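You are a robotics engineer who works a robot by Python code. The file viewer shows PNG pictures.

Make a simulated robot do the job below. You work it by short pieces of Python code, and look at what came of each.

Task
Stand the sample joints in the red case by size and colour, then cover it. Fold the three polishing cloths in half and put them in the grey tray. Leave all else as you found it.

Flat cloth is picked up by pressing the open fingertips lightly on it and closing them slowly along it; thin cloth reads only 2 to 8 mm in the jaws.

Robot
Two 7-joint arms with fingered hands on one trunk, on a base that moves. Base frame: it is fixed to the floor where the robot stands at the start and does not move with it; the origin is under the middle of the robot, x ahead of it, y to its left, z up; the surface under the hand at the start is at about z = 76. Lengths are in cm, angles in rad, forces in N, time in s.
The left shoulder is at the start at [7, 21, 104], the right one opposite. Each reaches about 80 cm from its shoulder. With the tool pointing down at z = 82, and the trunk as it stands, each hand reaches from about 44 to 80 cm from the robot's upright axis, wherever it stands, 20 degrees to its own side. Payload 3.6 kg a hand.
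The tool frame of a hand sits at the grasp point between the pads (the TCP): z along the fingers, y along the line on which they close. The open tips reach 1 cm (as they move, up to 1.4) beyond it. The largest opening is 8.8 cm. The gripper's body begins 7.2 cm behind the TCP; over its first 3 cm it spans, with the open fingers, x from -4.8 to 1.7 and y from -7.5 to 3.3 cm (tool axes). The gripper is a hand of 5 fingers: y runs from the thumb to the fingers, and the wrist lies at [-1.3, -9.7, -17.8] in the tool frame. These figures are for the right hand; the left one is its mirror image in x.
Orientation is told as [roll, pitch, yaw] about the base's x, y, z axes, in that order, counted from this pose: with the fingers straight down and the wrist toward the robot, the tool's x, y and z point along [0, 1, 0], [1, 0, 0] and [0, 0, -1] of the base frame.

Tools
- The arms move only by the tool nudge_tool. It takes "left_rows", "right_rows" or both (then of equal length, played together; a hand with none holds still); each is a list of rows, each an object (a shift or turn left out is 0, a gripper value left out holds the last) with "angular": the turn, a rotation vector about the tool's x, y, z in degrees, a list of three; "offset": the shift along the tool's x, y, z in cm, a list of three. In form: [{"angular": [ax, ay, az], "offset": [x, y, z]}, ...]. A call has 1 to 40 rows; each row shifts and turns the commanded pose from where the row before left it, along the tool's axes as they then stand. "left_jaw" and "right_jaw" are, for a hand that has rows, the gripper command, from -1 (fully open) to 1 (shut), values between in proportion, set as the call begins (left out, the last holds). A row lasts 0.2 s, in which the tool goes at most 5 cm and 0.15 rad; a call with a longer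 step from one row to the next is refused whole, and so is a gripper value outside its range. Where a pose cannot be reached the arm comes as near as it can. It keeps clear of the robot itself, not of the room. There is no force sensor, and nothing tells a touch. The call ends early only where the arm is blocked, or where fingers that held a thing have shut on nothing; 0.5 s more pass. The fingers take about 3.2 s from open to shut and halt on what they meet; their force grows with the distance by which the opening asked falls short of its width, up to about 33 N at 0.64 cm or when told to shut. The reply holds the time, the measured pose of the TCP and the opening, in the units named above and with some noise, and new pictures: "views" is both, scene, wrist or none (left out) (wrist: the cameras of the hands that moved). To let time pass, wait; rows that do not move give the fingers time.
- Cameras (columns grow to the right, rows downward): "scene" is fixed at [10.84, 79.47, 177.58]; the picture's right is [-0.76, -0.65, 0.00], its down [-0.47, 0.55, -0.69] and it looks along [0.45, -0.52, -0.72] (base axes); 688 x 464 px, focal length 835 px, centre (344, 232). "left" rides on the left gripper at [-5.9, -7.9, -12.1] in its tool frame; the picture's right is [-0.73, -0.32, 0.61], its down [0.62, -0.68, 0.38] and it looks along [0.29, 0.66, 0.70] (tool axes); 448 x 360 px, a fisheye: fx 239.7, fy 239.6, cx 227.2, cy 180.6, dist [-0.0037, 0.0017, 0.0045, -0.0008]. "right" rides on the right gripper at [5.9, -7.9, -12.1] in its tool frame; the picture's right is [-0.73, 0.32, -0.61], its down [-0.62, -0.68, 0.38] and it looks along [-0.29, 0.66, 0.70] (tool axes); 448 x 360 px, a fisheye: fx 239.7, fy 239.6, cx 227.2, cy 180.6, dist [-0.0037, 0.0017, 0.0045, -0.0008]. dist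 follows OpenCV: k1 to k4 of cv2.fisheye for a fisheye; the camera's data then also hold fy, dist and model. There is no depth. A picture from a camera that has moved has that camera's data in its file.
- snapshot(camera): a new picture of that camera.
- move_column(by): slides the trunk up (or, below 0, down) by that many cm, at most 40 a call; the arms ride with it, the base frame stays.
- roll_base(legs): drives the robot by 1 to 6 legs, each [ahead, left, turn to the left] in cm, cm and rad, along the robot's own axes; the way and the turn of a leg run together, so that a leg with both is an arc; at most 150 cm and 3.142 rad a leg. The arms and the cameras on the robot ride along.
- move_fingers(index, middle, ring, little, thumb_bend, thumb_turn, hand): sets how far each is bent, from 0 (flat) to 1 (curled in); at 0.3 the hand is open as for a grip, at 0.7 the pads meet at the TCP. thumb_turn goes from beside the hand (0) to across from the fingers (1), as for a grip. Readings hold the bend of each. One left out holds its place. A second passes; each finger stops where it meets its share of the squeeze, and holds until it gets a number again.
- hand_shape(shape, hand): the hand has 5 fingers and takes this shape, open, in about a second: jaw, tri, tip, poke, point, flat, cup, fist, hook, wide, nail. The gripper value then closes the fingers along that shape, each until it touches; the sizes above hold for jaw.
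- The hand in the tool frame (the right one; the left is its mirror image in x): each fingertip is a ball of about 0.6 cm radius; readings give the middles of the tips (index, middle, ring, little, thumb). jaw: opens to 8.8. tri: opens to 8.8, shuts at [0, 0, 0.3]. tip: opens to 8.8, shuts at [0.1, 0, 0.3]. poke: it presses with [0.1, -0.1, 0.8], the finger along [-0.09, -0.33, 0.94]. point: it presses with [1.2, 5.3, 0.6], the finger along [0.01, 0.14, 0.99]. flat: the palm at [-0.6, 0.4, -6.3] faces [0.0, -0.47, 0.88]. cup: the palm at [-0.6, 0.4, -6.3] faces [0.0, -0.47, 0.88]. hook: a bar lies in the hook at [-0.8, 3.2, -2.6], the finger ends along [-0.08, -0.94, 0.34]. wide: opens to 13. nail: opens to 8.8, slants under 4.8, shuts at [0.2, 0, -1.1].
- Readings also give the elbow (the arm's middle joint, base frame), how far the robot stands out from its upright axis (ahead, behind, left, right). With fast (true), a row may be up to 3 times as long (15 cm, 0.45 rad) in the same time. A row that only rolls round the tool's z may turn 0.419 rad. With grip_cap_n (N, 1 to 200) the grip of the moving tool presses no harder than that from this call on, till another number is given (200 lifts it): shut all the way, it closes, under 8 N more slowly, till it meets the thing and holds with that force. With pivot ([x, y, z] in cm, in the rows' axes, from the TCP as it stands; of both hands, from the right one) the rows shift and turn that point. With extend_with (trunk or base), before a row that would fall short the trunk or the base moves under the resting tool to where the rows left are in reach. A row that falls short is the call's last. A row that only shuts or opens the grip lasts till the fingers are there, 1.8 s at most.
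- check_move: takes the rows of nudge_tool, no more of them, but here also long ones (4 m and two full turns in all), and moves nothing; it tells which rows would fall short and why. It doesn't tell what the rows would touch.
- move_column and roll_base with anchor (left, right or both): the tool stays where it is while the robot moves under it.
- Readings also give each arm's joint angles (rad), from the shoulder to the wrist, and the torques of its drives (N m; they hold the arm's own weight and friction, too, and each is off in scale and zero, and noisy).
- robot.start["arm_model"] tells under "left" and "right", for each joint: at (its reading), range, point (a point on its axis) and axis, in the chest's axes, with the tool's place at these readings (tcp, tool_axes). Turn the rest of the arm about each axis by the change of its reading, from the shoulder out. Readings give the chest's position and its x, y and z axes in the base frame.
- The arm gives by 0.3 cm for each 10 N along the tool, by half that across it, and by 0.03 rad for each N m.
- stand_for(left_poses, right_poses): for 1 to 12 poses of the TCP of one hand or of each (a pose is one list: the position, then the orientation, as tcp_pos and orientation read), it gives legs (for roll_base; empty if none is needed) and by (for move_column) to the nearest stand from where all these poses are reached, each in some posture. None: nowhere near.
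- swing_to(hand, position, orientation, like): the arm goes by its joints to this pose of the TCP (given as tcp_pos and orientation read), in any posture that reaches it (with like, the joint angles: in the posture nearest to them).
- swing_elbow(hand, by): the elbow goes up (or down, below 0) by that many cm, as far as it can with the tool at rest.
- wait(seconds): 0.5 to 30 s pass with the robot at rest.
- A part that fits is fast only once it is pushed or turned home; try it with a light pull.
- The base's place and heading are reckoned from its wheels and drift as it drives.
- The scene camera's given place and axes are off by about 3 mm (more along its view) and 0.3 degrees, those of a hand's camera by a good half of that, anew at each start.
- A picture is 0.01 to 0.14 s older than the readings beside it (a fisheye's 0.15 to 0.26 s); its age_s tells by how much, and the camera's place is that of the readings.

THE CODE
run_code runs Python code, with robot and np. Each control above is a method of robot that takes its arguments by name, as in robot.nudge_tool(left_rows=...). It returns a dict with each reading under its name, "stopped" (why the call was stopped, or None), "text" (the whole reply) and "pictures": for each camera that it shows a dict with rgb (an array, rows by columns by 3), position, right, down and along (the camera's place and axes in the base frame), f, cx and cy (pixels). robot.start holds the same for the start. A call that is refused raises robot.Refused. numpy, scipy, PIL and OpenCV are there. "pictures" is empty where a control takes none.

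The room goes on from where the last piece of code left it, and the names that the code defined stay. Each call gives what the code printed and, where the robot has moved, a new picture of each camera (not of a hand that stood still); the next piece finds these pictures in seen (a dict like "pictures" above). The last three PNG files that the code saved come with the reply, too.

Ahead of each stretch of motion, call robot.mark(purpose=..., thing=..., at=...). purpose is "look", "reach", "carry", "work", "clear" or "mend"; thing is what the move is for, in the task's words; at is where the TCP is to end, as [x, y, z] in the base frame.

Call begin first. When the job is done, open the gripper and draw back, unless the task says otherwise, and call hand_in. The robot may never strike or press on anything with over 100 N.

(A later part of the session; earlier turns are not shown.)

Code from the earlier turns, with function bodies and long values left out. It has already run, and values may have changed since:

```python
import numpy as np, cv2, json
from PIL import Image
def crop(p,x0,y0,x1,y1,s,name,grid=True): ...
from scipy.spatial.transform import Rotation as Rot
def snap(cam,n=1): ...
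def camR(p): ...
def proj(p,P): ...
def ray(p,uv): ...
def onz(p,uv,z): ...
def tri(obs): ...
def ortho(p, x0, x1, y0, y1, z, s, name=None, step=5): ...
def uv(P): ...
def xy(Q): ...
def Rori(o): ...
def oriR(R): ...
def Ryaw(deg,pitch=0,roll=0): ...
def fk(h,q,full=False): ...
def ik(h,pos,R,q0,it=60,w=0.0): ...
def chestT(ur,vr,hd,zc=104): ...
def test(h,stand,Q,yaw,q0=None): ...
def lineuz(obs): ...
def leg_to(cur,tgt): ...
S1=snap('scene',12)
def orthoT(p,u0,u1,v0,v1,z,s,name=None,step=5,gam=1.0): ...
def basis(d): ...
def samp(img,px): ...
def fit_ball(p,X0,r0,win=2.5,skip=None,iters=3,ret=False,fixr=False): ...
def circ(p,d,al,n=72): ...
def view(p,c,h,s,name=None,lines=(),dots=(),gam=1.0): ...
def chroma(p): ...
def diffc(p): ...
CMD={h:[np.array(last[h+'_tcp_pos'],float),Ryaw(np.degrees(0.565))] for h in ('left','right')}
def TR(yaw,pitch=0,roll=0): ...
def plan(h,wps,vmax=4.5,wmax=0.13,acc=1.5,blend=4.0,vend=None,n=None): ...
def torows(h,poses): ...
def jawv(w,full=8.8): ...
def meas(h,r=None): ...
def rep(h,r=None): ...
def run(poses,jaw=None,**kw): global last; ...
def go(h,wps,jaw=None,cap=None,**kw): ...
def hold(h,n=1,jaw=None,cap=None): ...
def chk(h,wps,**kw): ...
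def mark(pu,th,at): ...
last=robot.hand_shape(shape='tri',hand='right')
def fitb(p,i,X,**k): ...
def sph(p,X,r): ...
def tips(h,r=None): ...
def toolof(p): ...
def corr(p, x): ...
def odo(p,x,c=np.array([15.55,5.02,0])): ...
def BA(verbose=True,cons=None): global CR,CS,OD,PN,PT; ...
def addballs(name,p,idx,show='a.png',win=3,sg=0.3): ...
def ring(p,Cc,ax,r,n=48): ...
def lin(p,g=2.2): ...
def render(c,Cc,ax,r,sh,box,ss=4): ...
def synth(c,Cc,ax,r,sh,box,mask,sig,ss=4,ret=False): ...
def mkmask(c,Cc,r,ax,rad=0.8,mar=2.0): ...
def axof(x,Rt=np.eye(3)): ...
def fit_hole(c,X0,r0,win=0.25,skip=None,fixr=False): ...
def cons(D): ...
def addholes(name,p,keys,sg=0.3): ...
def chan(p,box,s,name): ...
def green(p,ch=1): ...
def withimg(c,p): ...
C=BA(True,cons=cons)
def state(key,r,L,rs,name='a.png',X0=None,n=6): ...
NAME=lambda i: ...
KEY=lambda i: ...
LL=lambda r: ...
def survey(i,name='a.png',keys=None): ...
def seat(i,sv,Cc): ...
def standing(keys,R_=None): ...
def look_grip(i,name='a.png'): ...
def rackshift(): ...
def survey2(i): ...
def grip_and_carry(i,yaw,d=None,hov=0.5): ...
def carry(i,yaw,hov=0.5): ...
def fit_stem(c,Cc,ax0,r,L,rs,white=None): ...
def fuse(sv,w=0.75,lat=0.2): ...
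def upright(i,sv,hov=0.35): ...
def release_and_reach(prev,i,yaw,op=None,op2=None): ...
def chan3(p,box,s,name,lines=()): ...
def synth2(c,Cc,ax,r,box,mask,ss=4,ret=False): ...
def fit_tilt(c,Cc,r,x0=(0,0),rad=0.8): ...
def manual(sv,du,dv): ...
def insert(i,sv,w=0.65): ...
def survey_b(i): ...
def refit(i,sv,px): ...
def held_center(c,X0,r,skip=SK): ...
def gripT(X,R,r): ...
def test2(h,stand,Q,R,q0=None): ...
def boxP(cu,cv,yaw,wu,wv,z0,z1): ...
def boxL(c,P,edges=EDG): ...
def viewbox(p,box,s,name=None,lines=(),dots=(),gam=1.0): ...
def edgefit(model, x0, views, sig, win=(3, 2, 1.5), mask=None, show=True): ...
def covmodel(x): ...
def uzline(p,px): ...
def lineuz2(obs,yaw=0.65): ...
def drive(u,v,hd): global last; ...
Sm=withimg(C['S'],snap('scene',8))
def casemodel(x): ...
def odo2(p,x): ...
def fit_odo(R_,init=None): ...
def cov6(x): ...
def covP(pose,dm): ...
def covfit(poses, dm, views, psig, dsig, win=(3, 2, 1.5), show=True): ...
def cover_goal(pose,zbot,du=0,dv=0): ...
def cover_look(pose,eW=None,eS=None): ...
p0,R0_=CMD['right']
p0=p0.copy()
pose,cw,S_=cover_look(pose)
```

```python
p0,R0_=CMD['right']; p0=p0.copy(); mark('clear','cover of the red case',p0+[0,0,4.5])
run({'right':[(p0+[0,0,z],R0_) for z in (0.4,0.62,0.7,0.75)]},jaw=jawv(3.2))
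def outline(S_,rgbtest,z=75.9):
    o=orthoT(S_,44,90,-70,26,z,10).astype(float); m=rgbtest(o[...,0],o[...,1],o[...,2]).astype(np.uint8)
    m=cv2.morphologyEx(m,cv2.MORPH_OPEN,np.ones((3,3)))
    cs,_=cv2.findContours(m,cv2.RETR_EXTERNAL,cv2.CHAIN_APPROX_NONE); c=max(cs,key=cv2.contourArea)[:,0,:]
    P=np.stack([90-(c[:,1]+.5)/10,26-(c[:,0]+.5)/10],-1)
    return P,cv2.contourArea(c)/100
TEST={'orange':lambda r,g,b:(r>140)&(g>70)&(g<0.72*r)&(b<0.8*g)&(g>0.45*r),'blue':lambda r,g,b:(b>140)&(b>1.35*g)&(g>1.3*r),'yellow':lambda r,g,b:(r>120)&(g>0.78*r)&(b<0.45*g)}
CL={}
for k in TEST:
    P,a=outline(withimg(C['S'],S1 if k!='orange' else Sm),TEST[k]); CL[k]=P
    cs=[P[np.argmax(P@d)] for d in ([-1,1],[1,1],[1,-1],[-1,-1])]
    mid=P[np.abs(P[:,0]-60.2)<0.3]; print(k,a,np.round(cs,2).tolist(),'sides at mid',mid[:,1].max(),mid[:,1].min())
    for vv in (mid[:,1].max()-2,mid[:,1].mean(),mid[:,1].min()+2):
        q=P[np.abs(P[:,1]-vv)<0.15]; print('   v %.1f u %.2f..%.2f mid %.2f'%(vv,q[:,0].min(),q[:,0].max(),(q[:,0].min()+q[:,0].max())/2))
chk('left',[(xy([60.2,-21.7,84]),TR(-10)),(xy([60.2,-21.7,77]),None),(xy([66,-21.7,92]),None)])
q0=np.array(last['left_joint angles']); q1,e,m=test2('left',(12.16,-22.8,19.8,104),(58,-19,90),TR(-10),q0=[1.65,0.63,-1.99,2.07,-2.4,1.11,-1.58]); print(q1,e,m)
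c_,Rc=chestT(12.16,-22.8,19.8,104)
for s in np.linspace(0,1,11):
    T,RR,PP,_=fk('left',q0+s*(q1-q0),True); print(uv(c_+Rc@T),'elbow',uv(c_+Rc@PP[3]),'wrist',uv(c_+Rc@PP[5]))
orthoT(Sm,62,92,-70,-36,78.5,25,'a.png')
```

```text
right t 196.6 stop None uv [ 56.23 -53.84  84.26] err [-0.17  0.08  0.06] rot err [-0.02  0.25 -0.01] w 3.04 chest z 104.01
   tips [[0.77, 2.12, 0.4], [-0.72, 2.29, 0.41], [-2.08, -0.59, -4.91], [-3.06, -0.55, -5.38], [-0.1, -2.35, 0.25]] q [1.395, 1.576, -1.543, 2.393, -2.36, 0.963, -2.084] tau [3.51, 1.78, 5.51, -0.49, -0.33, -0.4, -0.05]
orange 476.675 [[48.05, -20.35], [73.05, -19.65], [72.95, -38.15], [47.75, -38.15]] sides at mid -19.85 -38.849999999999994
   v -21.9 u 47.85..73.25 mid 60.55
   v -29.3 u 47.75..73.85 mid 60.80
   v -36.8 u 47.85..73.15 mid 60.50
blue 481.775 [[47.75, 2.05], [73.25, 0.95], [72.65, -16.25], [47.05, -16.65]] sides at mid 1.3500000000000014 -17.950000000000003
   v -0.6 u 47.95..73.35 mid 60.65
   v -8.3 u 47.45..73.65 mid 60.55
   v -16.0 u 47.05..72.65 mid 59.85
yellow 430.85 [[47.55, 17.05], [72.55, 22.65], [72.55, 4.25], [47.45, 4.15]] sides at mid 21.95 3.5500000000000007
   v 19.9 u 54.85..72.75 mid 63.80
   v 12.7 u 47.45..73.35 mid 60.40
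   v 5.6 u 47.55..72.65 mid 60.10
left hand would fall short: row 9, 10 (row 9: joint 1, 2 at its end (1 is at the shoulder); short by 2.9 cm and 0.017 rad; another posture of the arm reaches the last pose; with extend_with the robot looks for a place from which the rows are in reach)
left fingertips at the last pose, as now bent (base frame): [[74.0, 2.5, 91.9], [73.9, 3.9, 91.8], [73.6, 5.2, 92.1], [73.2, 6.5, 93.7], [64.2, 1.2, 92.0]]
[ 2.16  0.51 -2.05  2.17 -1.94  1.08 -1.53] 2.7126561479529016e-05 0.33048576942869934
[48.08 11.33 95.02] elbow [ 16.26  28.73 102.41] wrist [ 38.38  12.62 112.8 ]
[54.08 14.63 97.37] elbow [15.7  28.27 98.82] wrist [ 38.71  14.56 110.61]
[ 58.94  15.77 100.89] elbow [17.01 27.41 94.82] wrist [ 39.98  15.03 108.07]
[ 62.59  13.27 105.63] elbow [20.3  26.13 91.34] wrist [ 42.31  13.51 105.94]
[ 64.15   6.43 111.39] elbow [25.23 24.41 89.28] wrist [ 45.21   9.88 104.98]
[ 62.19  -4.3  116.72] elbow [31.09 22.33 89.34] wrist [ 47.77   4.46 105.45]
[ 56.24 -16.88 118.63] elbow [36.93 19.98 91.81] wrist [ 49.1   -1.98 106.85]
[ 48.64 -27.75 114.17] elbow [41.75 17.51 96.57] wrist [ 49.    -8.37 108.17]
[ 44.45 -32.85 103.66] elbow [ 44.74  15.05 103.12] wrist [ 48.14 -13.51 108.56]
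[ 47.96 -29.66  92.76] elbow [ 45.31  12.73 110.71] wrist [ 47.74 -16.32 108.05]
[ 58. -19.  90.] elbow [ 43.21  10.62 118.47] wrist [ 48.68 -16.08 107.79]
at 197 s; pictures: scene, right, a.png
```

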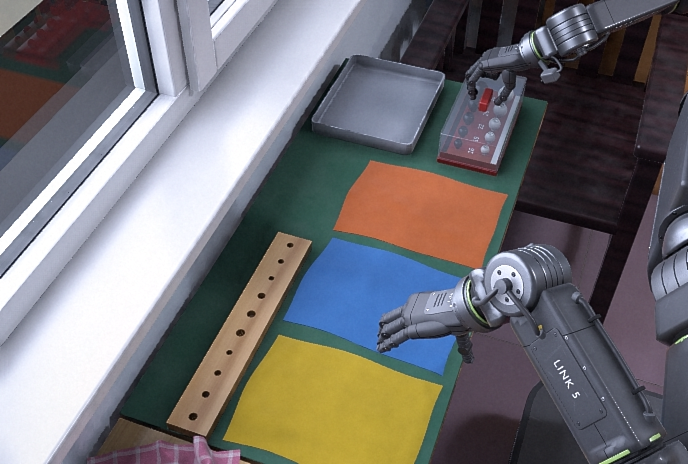

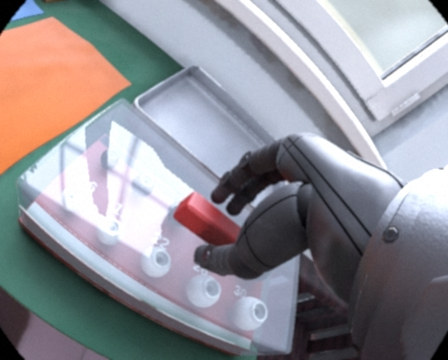

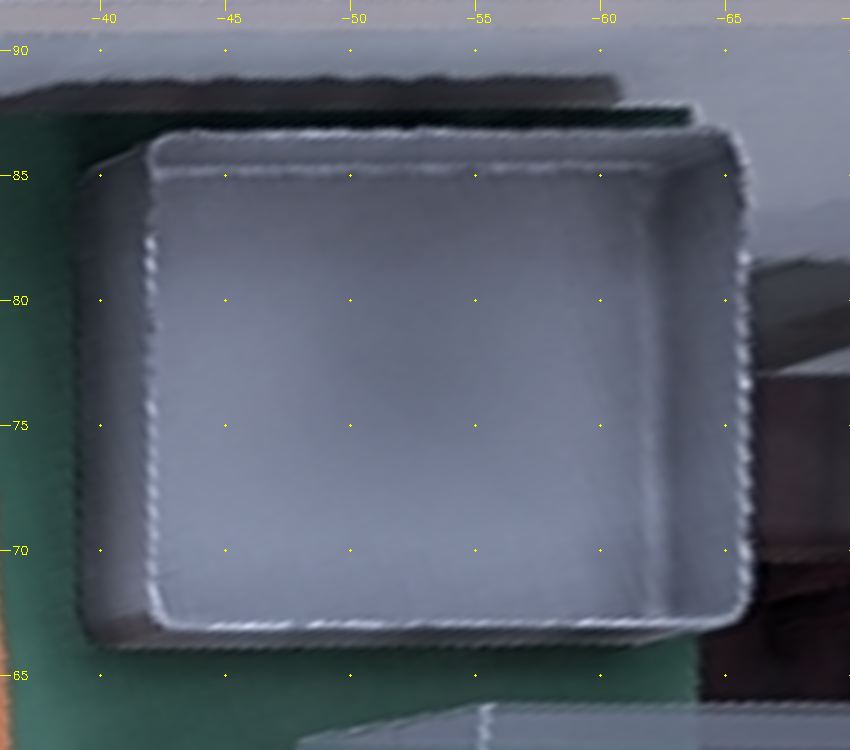

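```python
TL=xy([59.5,-19.5,88.0]); 
q1,e,m=test2('left',(12.16,-22.8,19.8,104),(59.5,-19.5,88),TR(-10),q0=[1.65,0.63,-1.99,2.07,-2.4,1.11,-1.58]); print(q1,e,m)
mark('reach','orange polishing cloth',xy([60.5,-22,77]))
last=robot.swing_to(hand='left',position=[float(z) for z in TL],orientation=[float(z) for z in oriR(TR(-10))],like=[float(z) for z in q1])
CMD['left']=[TL,TR(-10)]; rep('left'); rep('right'); print(last['left_elbow'])
last=robot.hand_shape(shape='tri',hand='left'); rep('left')
```

```text
[ 2.08  0.48 -2.06  2.12 -2.    1.07 -1.53] 2.9266945610214078e-05 0.3390535743096996
left t 202.6 stop None uv [ 59.46 -19.58  87.99] err [-0.04 -0.08 -0.01] rot err [-0.05  0.28 -0.09] w 8.79 chest z 104.01
   tips [[-0.5, 4.9, 0.21], [0.96, 4.99, 0.39], [2.31, 5.0, 0.03], [3.61, 4.87, -1.58], [-0.03, -4.94, 0.14]] q [2.051, 0.497, -2.014, 2.128, -2.002, 1.114, -1.539] tau [12.37, 0.56, 4.83, -1.85, -0.38, 0.0, 0.06]
right t 202.6 stop None uv [ 56.21 -53.93  84.23] err [-0.19 -0.01  0.03] rot err [-0.02  0.25 -0.01] w 3.11 chest z 104.01
   tips [[0.77, 2.12, 0.4], [-0.72, 2.29, 0.41], [-2.09, -0.56, -4.72], [-3.03, -0.78, -5.2], [-0.1, -2.35, 0.25]] q [1.395, 1.58, -1.543, 2.396, -2.36, 0.963, -2.084] tau [3.38, 1.46, 5.89, -0.36, -0.39, -0.38, 0.0]
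[38.6, 25.2, 115.9]
left t 203.5 stop None uv [ 59.46 -19.59  87.99] err [-0.04 -0.09 -0.01] rot err [-0.05  0.28 -0.09] w 8.64 chest z 104.01
   tips [[-0.67, 4.89, 0.26], [0.7, 5.05, 0.31], [2.05, -0.64, -4.22], [3.14, -0.84, -4.64], [-0.03, -4.94, 0.14]] q [2.051, 0.497, -2.014, 2.128, -2.0, 1.114, -1.539] tau [11.82, 0.09, 4.79, -2.24, -0.44, 0.0, 0.06]
at 203 s; pictures: scene, left
```

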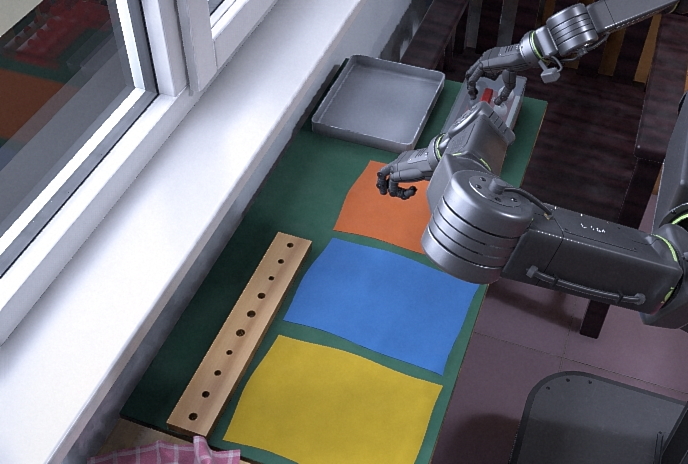

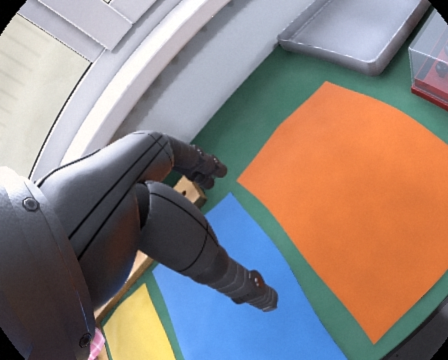

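```python
def plan2(wl,wr,**kw):
    a=plan('left',wl,**kw); b=plan('right',wr,**kw); n=max(len(a),len(b))
    return {'left':plan('left',wl,n=n,**kw),'right':plan('right',wr,n=n,**kw)}
def chk2(ps): print(robot.check_move(left_rows=torows('left',ps['left']),right_rows=torows('right',ps['right']))['text'])
def go2(wl,wr,jaw=None,cap=None,**kw):
    k={} if cap is None else {'grip_cap_n':cap}
    return run(plan2(wl,wr,**kw),jaw,**k)
GL=xy([60.55,-22.0,78.0]); GRr=xy([60.6,-36.6,78.0]); p0,R0_=CMD['right']
wl=[(GL+[0,0,3],TR(-10),2.0),(GL,None)]
wr=[(p0+[0,0,4.2],R0_,2.0),(GRr+[0,0,10.0],TR(10),3.0),(GRr,None)]
ps=plan2(wl,wr,acc=1.2,vend=0.8); chk2(ps)
mark('reach','orange polishing cloth',GRr-[0,0,1])
run(ps,jaw=jawv(4.3))
def both(name='a.png',s=2):
    L_=snap('left',3); R_=snap('right',3)
    Image.fromarray(np.hstack([viewbox(L_,(0,0,448,360),s),viewbox(R_,(0,0,448,360),s)])).save(name); return L_,corr(R_,CR)
L_,R_=both()
```

```text
every row is in reach
left fingertips at the last pose, as now bent (base frame): [[69.4, 0.2, 77.8], [69.2, 1.6, 77.7], [63.5, 2.0, 82.2], [63.1, 3.0, 82.6], [59.5, -0.8, 77.9]]
right fingertips at the last pose, as now bent (base frame): [[70.7, -11.9, 77.7], [71.4, -13.2, 77.7], [69.7, -15.8, 82.8], [70.1, -16.6, 83.3], [67.2, -14.8, 77.9]]
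left t 206.1 stop None uv [ 60.52 -21.98  77.93] err [-0.03  0.02 -0.07] rot err [-0.16  0.26 -0.09] w 4.2 chest z 103.98
   tips [[-0.68, 2.76, 0.45], [0.72, 2.66, 0.29], [2.13, -0.59, -4.7], [3.12, -0.73, -5.23], [0.02, -2.74, 0.31]] q [1.826, 0.356, -2.117, 2.009, -2.272, 1.072, -1.372] tau [12.51, 0.63, 4.75, -1.06, -0.45, 0.06, 0.07]
right t 206.1 stop None uv [ 60.38 -36.58  78.09] err [-0.22  0.02  0.09] rot err [0.1  0.06 0.19] w 4.09 chest z 103.98
   tips [[0.77, 2.65, 0.37], [-0.71, 2.7, 0.33], [-2.09, -0.56, -4.72], [-3.03, -0.78, -5.2], [0.03, -2.8, 0.19]] q [1.463, 0.906, -1.73, 2.18, -2.398, 1.171, -1.843] tau [7.69, 0.55, 5.4, 0.45, -0.63, -0.35, 0.01]
at 206 s; pictures: scene, right, left, a.png
```

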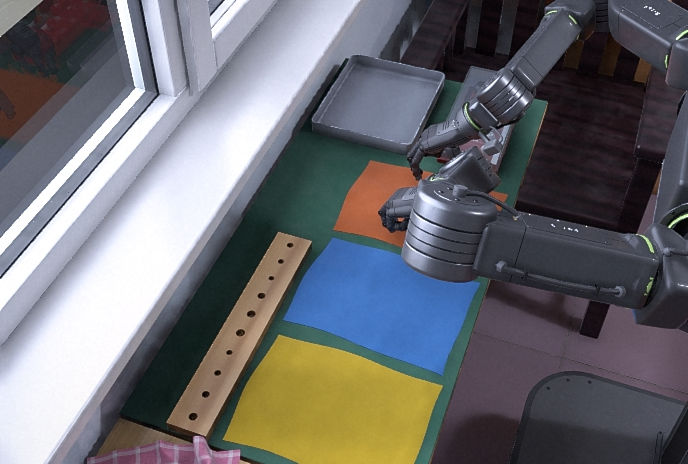

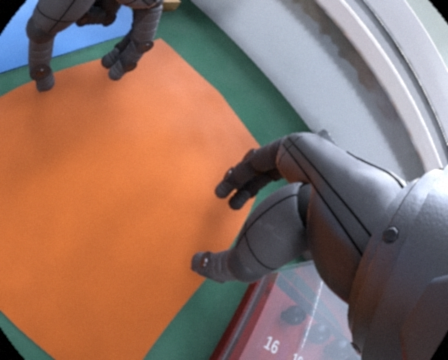

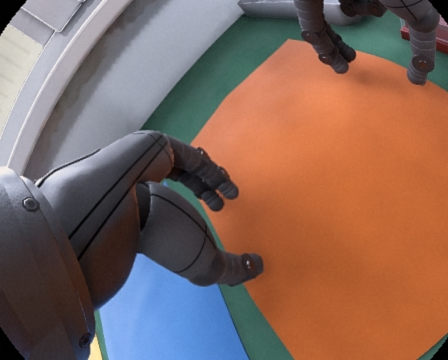

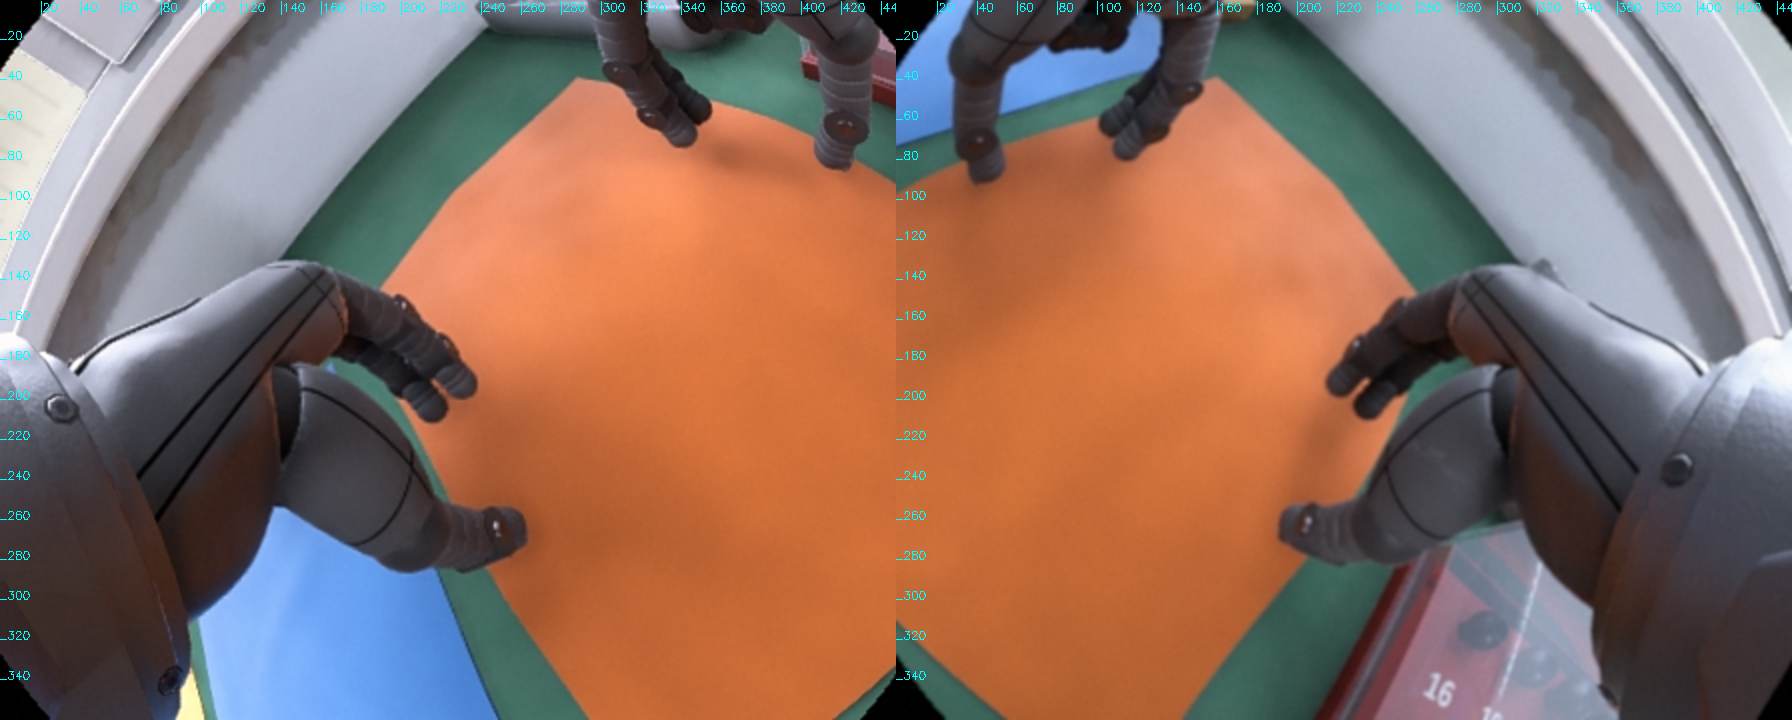

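```python
tr=tips('right'); tl=tips('left'); print(uv(tr)[[0,1,4]],uv(tl)[[0,1,4]])
gl=lambda c,t:[(proj(c,np.array([t,np.r_[t[:2],75.9]])),(0,255,0))]
a=viewbox(L_,(290,20,448,120),5,lines=[sph(L_,t,0.6) for t in tr[[0,1,4]]]+sum([gl(L_,t) for t in tr[[0,1,4]]],[]),gam=0.7)
b=viewbox(R_,(10,20,168,120),5,lines=[sph(R_,t,0.6) for t in tl[[0,1,4]]]+sum([gl(R_,t) for t in tl[[0,1,4]]],[]),gam=0.7)
Image.fromarray(np.hstack([a,b])).save('a.png')
print('corner by left cam',uv(onz(L_,(287.5,40.5),75.9)),'by right cam',uv(onz(R_,(160,40),75.9)))
```

```text
[[ 62.85 -35.35  77.72]
 [ 63.16 -36.8   77.76]
 [ 57.62 -37.04  77.9 ]] [[ 63.12 -23.13  77.47]
 [ 63.27 -21.73  77.63]
 [ 57.83 -21.48  77.63]]
corner by left cam [ 73.64 -38.18  75.9 ] by right cam [ 72.65 -19.88  75.9 ]
at 206 s; pictures: a.png
```

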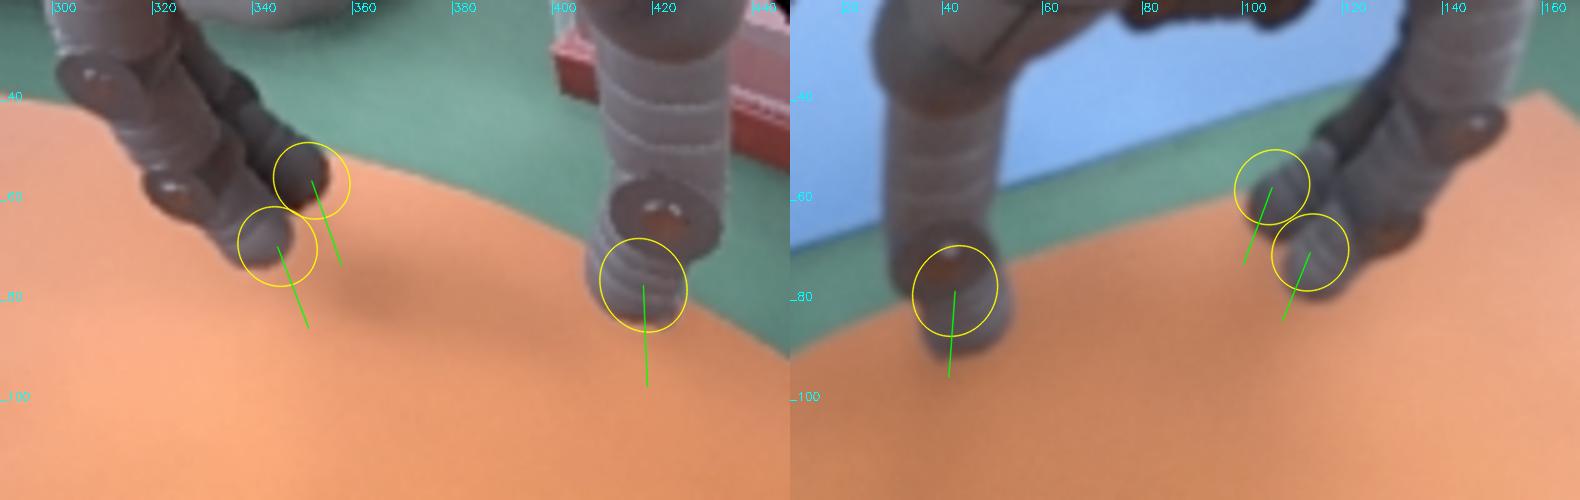

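```python
E0={h:meas(h)[0]-CMD[h][0] for h in CMD}
def press(zl,zr,dul=0,dur=0):
    wl=[(np.r_[(CMD['left'][0]+xy([dul,0,0]))[:2],zl-E0['left'][2]],None)]; wr=[(np.r_[(CMD['right'][0]+xy([dur,0,0]))[:2],zr-E0['right'][2]],None)]
    go2(wl,wr,acc=0.6,vend=0.3)
    print('gave',{h:round((meas(h)[0]-CMD[h][0]-E0[h])[2],2) for h in CMD})
press(76.9,76.7,0.1,0.1)
```

```text
left t 207.5 stop None uv [ 60.61 -21.97  77.09] err [-0.04  0.03  0.12] rot err [-0.15  0.21 -0.09] w 4.23 chest z 104.0
   tips [[-0.68, 2.76, 0.45], [0.72, 2.66, 0.29], [2.13, -0.59, -4.7], [3.12, -0.73, -5.23], [0.02, -2.74, 0.31]] q [1.803, 0.351, -2.126, 1.995, -2.299, 1.065, -1.363] tau [12.11, 0.89, 3.61, -0.79, -0.13, 0.24, 0.04]
right t 207.5 stop None uv [ 60.49 -36.49  77.05] err [-0.21  0.11  0.44] rot err [ 0.16 -0.04  0.31] w 4.3 chest z 104.0
   tips [[0.84, 2.74, 0.33], [-0.66, 2.71, 0.37], [-2.09, -0.56, -4.72], [-3.03, -0.78, -5.2], [-0.03, -2.91, 0.2]] q [1.438, 0.897, -1.738, 2.161, -2.429, 1.154, -1.836] tau [5.25, -0.54, 1.64, -0.67, 0.51, 0.15, -0.1]
gave {'left': np.float64(0.19), 'right': np.float64(0.35)}
at 207 s; pictures: scene, right, left
```

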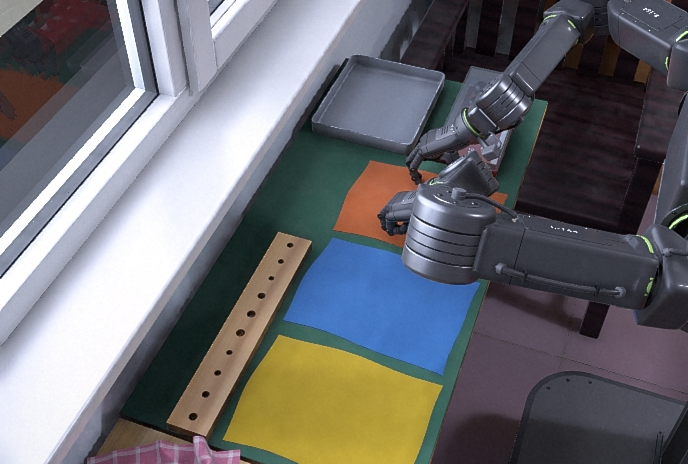

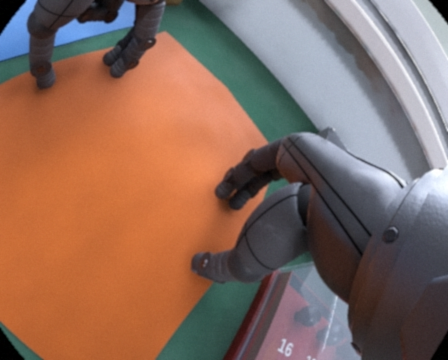

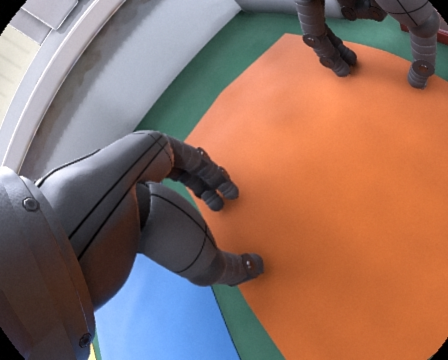

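```python
mark('work','orange polishing cloth',xy([60.5,-36.6,77]))
run({'left':[tuple(CMD['left'])]*10,'right':[(CMD['right'][0]+[0,0,0.13],CMD['right'][1])]*10},jaw=1.0,grip_cap_n=15)
L_,R_=both()
```

```text
left t 210.9 stop None uv [ 60.69 -22.02  76.98] err [ 0.04 -0.02  0.01] rot err [-0.13  0.09 -0.09] w 0.42 chest z 103.98
   tips [[-0.55, 1.21, 0.15], [0.84, -0.31, -0.11], [2.09, -0.5, -5.38], [3.13, -0.48, -5.78], [-0.53, 0.0, -0.07]] q [1.801, 0.349, -2.126, 1.993, -2.3, 1.066, -1.361] tau [12.39, 0.19, 4.35, -0.85, -0.39, 0.13, 0.04]
right t 210.9 stop None uv [ 60.48 -36.42  76.91] err [-0.22  0.18  0.17] rot err [0.1  0.06 0.31] w 0.35 chest z 103.98
   tips [[0.47, -0.16, 0.22], [-0.88, 0.49, 0.13], [-2.13, -0.5, -5.44], [-3.11, -0.43, -6.03], [-0.15, 0.07, -0.24]] q [1.435, 0.897, -1.74, 2.162, -2.433, 1.154, -1.834] tau [7.26, 0.15, 3.91, -0.03, -0.18, 0.28, -0.04]
at 211 s; pictures: scene, right, left, a.png
```

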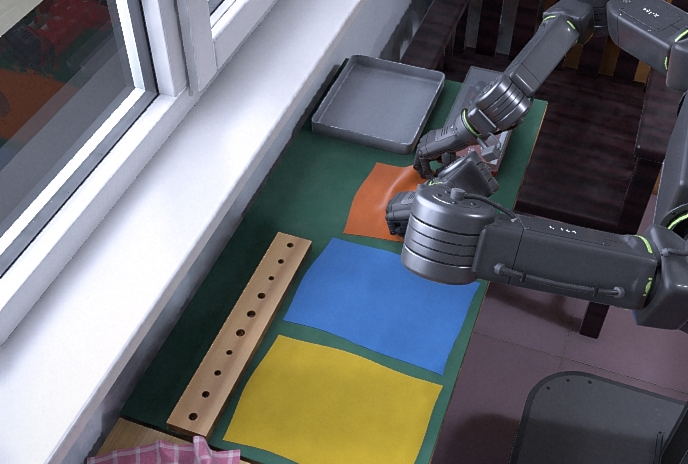

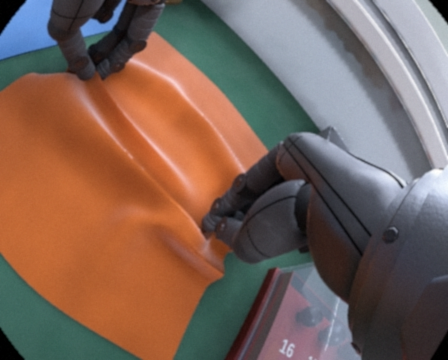

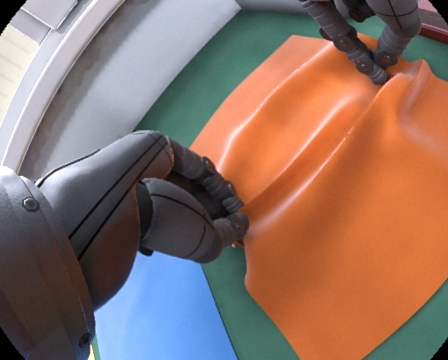

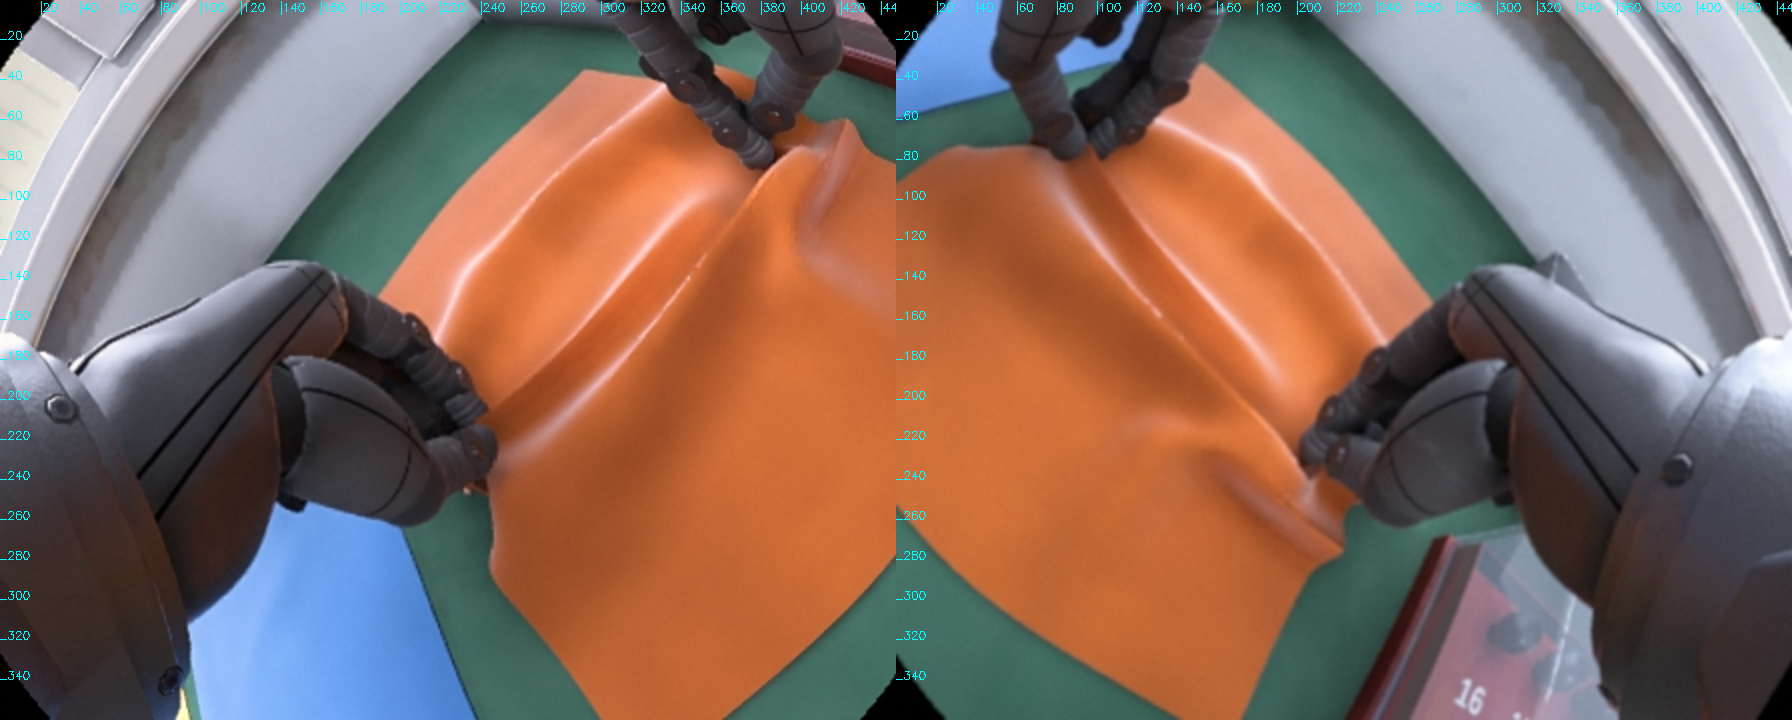

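```python
L_=snap('left',8); R_=corr(snap('right',8),CR)
a=np.hstack([viewbox(L_,(330,20,448,130),7,gam=0.7),viewbox(R_,(45,20,163,130),7,gam=0.7)])
b=np.hstack([viewbox(L_,(180,170,298,280),7,gam=0.7),viewbox(R_,(160,180,278,290),7,gam=0.7)])
Image.fromarray(a).save('a.png'); Image.fromarray(b).save('b.png')
a=orthoT(L_,44,78,-44,-14,76.0,20,'c.png'); a=np.array(Image.open('c.png')); orthoT(R_,44,78,-44,-14,76.0,20,'c.png'); b=np.array(Image.open('c.png'))
Image.fromarray(np.hstack([a,b])).save('c.png')
print(last['left_bend'],last['right_bend'])
```

```text
[0.67, 0.74, 1.0, 1.0, 0.69, 1.0] [0.72, 0.71, 1.0, 1.0, 0.68, 1.0]
at 211 s; pictures: a.png, b.png, c.png
```

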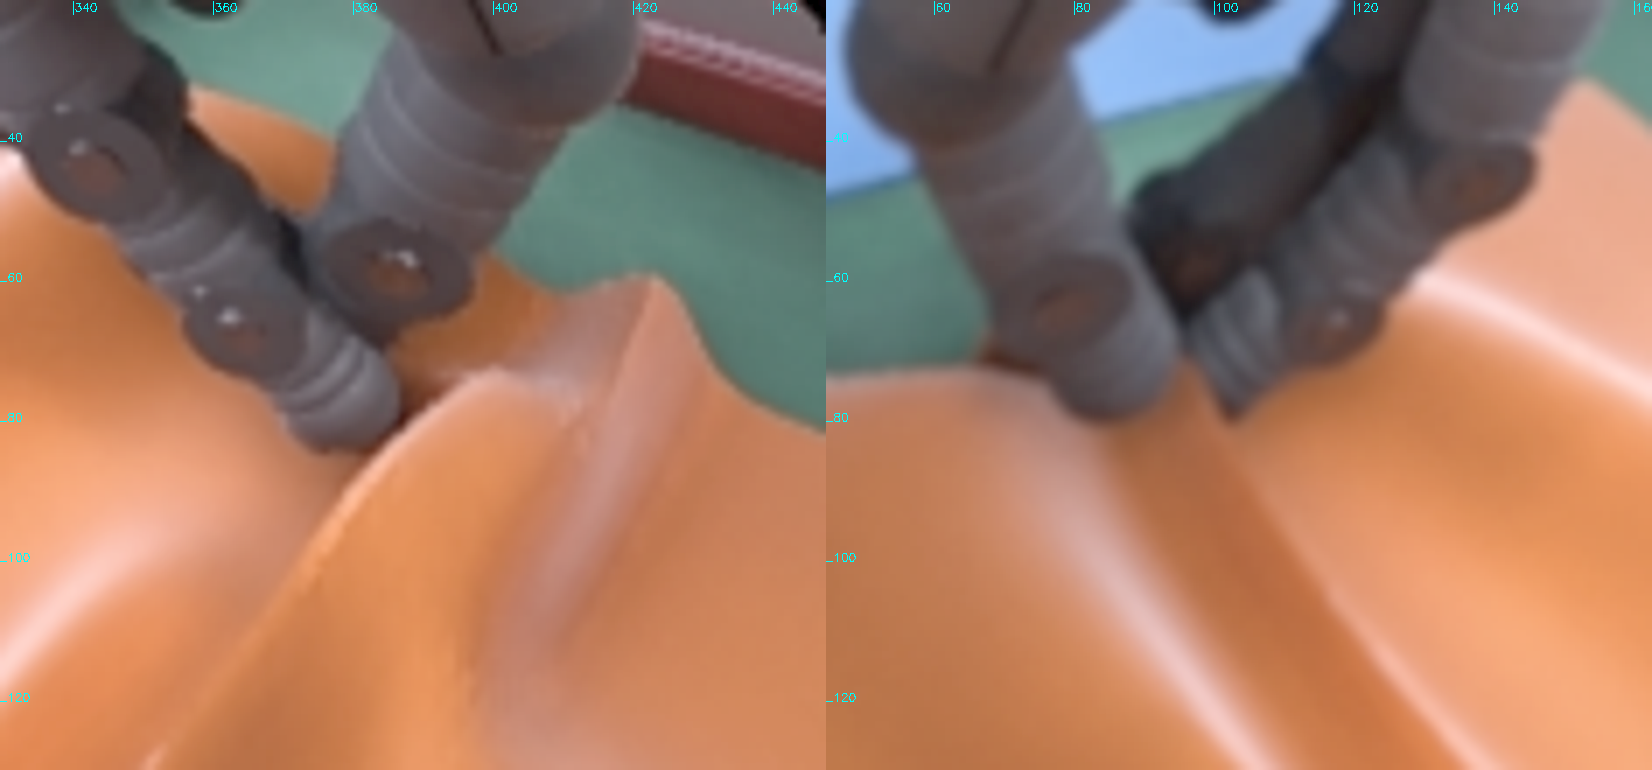

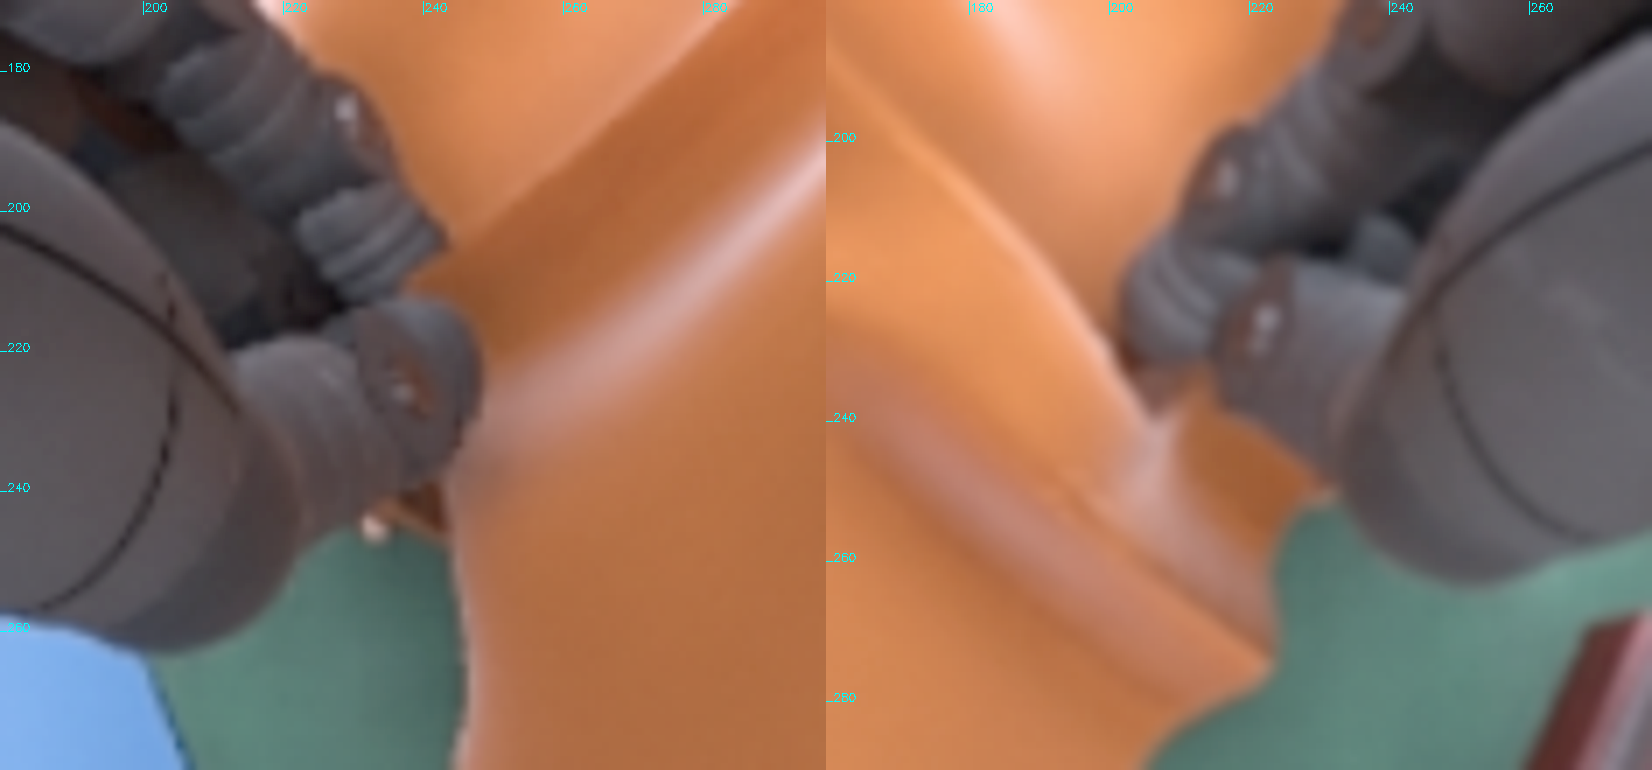

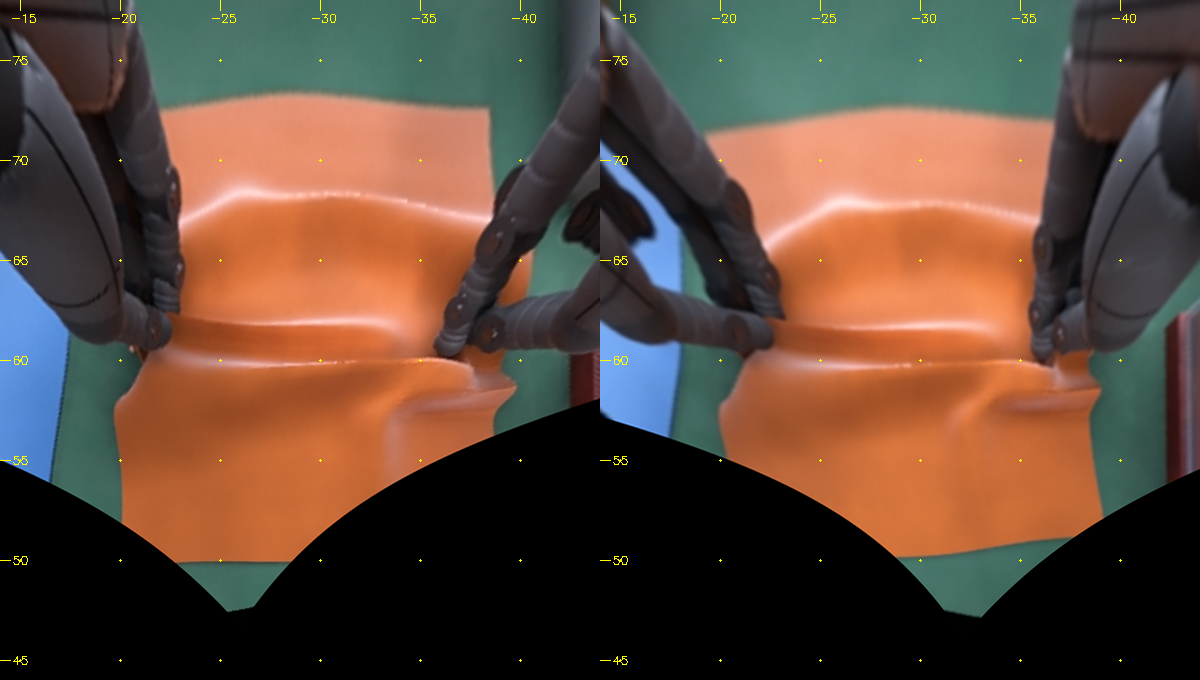

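```python
go2([(CMD['left'][0]+[0,0,2.5],None)],[(CMD['right'][0]+[0,0,2.6],None)],acc=0.6)
L_,R_=both()
```

```text
left t 212.5 stop stopped in row 4 (right hand): the held thing left the tool; the commanded pose is now the measured one uv [ 60.72 -22.03  79.44] err [ 0.07 -0.03 -0.03] rot err [-0.02  0.11 -0.09] w 0.07 chest z 103.98
   tips [[-0.72, 1.08, 0.24], [0.9, -0.86, -0.2], [2.08, -0.42, -5.48], [3.1, -0.43, -6.01], [-0.5, 0.12, 0.03]] q [1.854, 0.365, -2.096, 2.016, -2.234, 1.077, -1.396] tau [12.75, 0.63, 4.61, -1.14, -0.42, 0.08, 0.05]
right t 212.5 stop stopped in row 4 (right hand): the held thing left the tool; the commanded pose is now the measured one uv [ 60.45 -36.55  79.41] err [-0.25  0.05  0.07] rot err [0.1  0.06 0.31] w 0.0 chest z 103.98
   tips [[0.68, 0.07, 0.26], [-0.68, 0.54, 0.42], [-2.07, -0.61, -4.86], [-3.0, -0.57, -5.32], [-0.11, -0.07, 0.07]] q [1.484, 0.911, -1.71, 2.19, -2.36, 1.19, -1.861] tau [8.26, 0.28, 5.99, 0.32, -0.48, -0.24, -0.04]
clock: 212.5
left_tcp_pos: [64.59, 0.06, 79.44]
left_orientation: [0.0, 0.002, 0.173]
left_width: 0.07
left_shape: tri
left_bend: [0.65, 0.76, 1.0, 1.0, 0.74, 1.0]
left_fingertips: [[-0.72, 1.08, 0.24], [0.9, -0.86, -0.2], [2.08, -0.42, -5.48], [3.1, -0.43, -6.01], [-0.5, 0.12, 0.03]]
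left_joint angles: [1.854, 0.365, -2.096, 2.016, -2.234, 1.077, -1.396]
left_joint torques: [12.75, 0.63, 4.61, -1.14, -0.42, 0.08, 0.05]
left_elbow: [42.8, 22.8, 110.9]
right_tcp_pos: [69.3, -13.67, 79.41]
right_orientation: [0.002, 0.0, 0.529]
right_width: 0.0
right_shape: tri
right_bend: [0.71, 0.7, 0.96, 0.97, 0.7, 1.0]
right_fingertips: [[0.68, 0.07, 0.26], [-0.68, 0.54, 0.42], [-2.07, -0.61, -4.86], [-3.0, -0.57, -5.32], [-0.11, -0.07, 0.07]]
right_joint angles: [1.484, 0.911, -1.71, 2.19, -2.36, 1.19, -1.861]
right_joint torques: [8.26, 0.28, 5.99, 0.32, -0.48, -0.24, -0.04]
right_elbow: [60.5, -48.6, 101.8]
left joints allow a turn about the tool's z of: [0.698, -1.745]
right joints allow a turn about the tool's z of: [2.094, -0.698]
trunk travel left (down, up): [-57.6, 36.4]
robot x, y, heading: [19.23, -17.27, 0.345]
stands out: [52.0, 27.0, 36.0, 50.0]
chest position: [19.64, -17.29, 103.98]
chest axes: [[0.9396, 0.3423, -0.0029], [-0.3423, 0.9396, 0.0006], [0.003, 0.0004, 1.0]]
stopped in row 4 (right hand): the held thing left the tool; the commanded pose is now the measured one
at 212 s; pictures: scene, right, left, a.png
```

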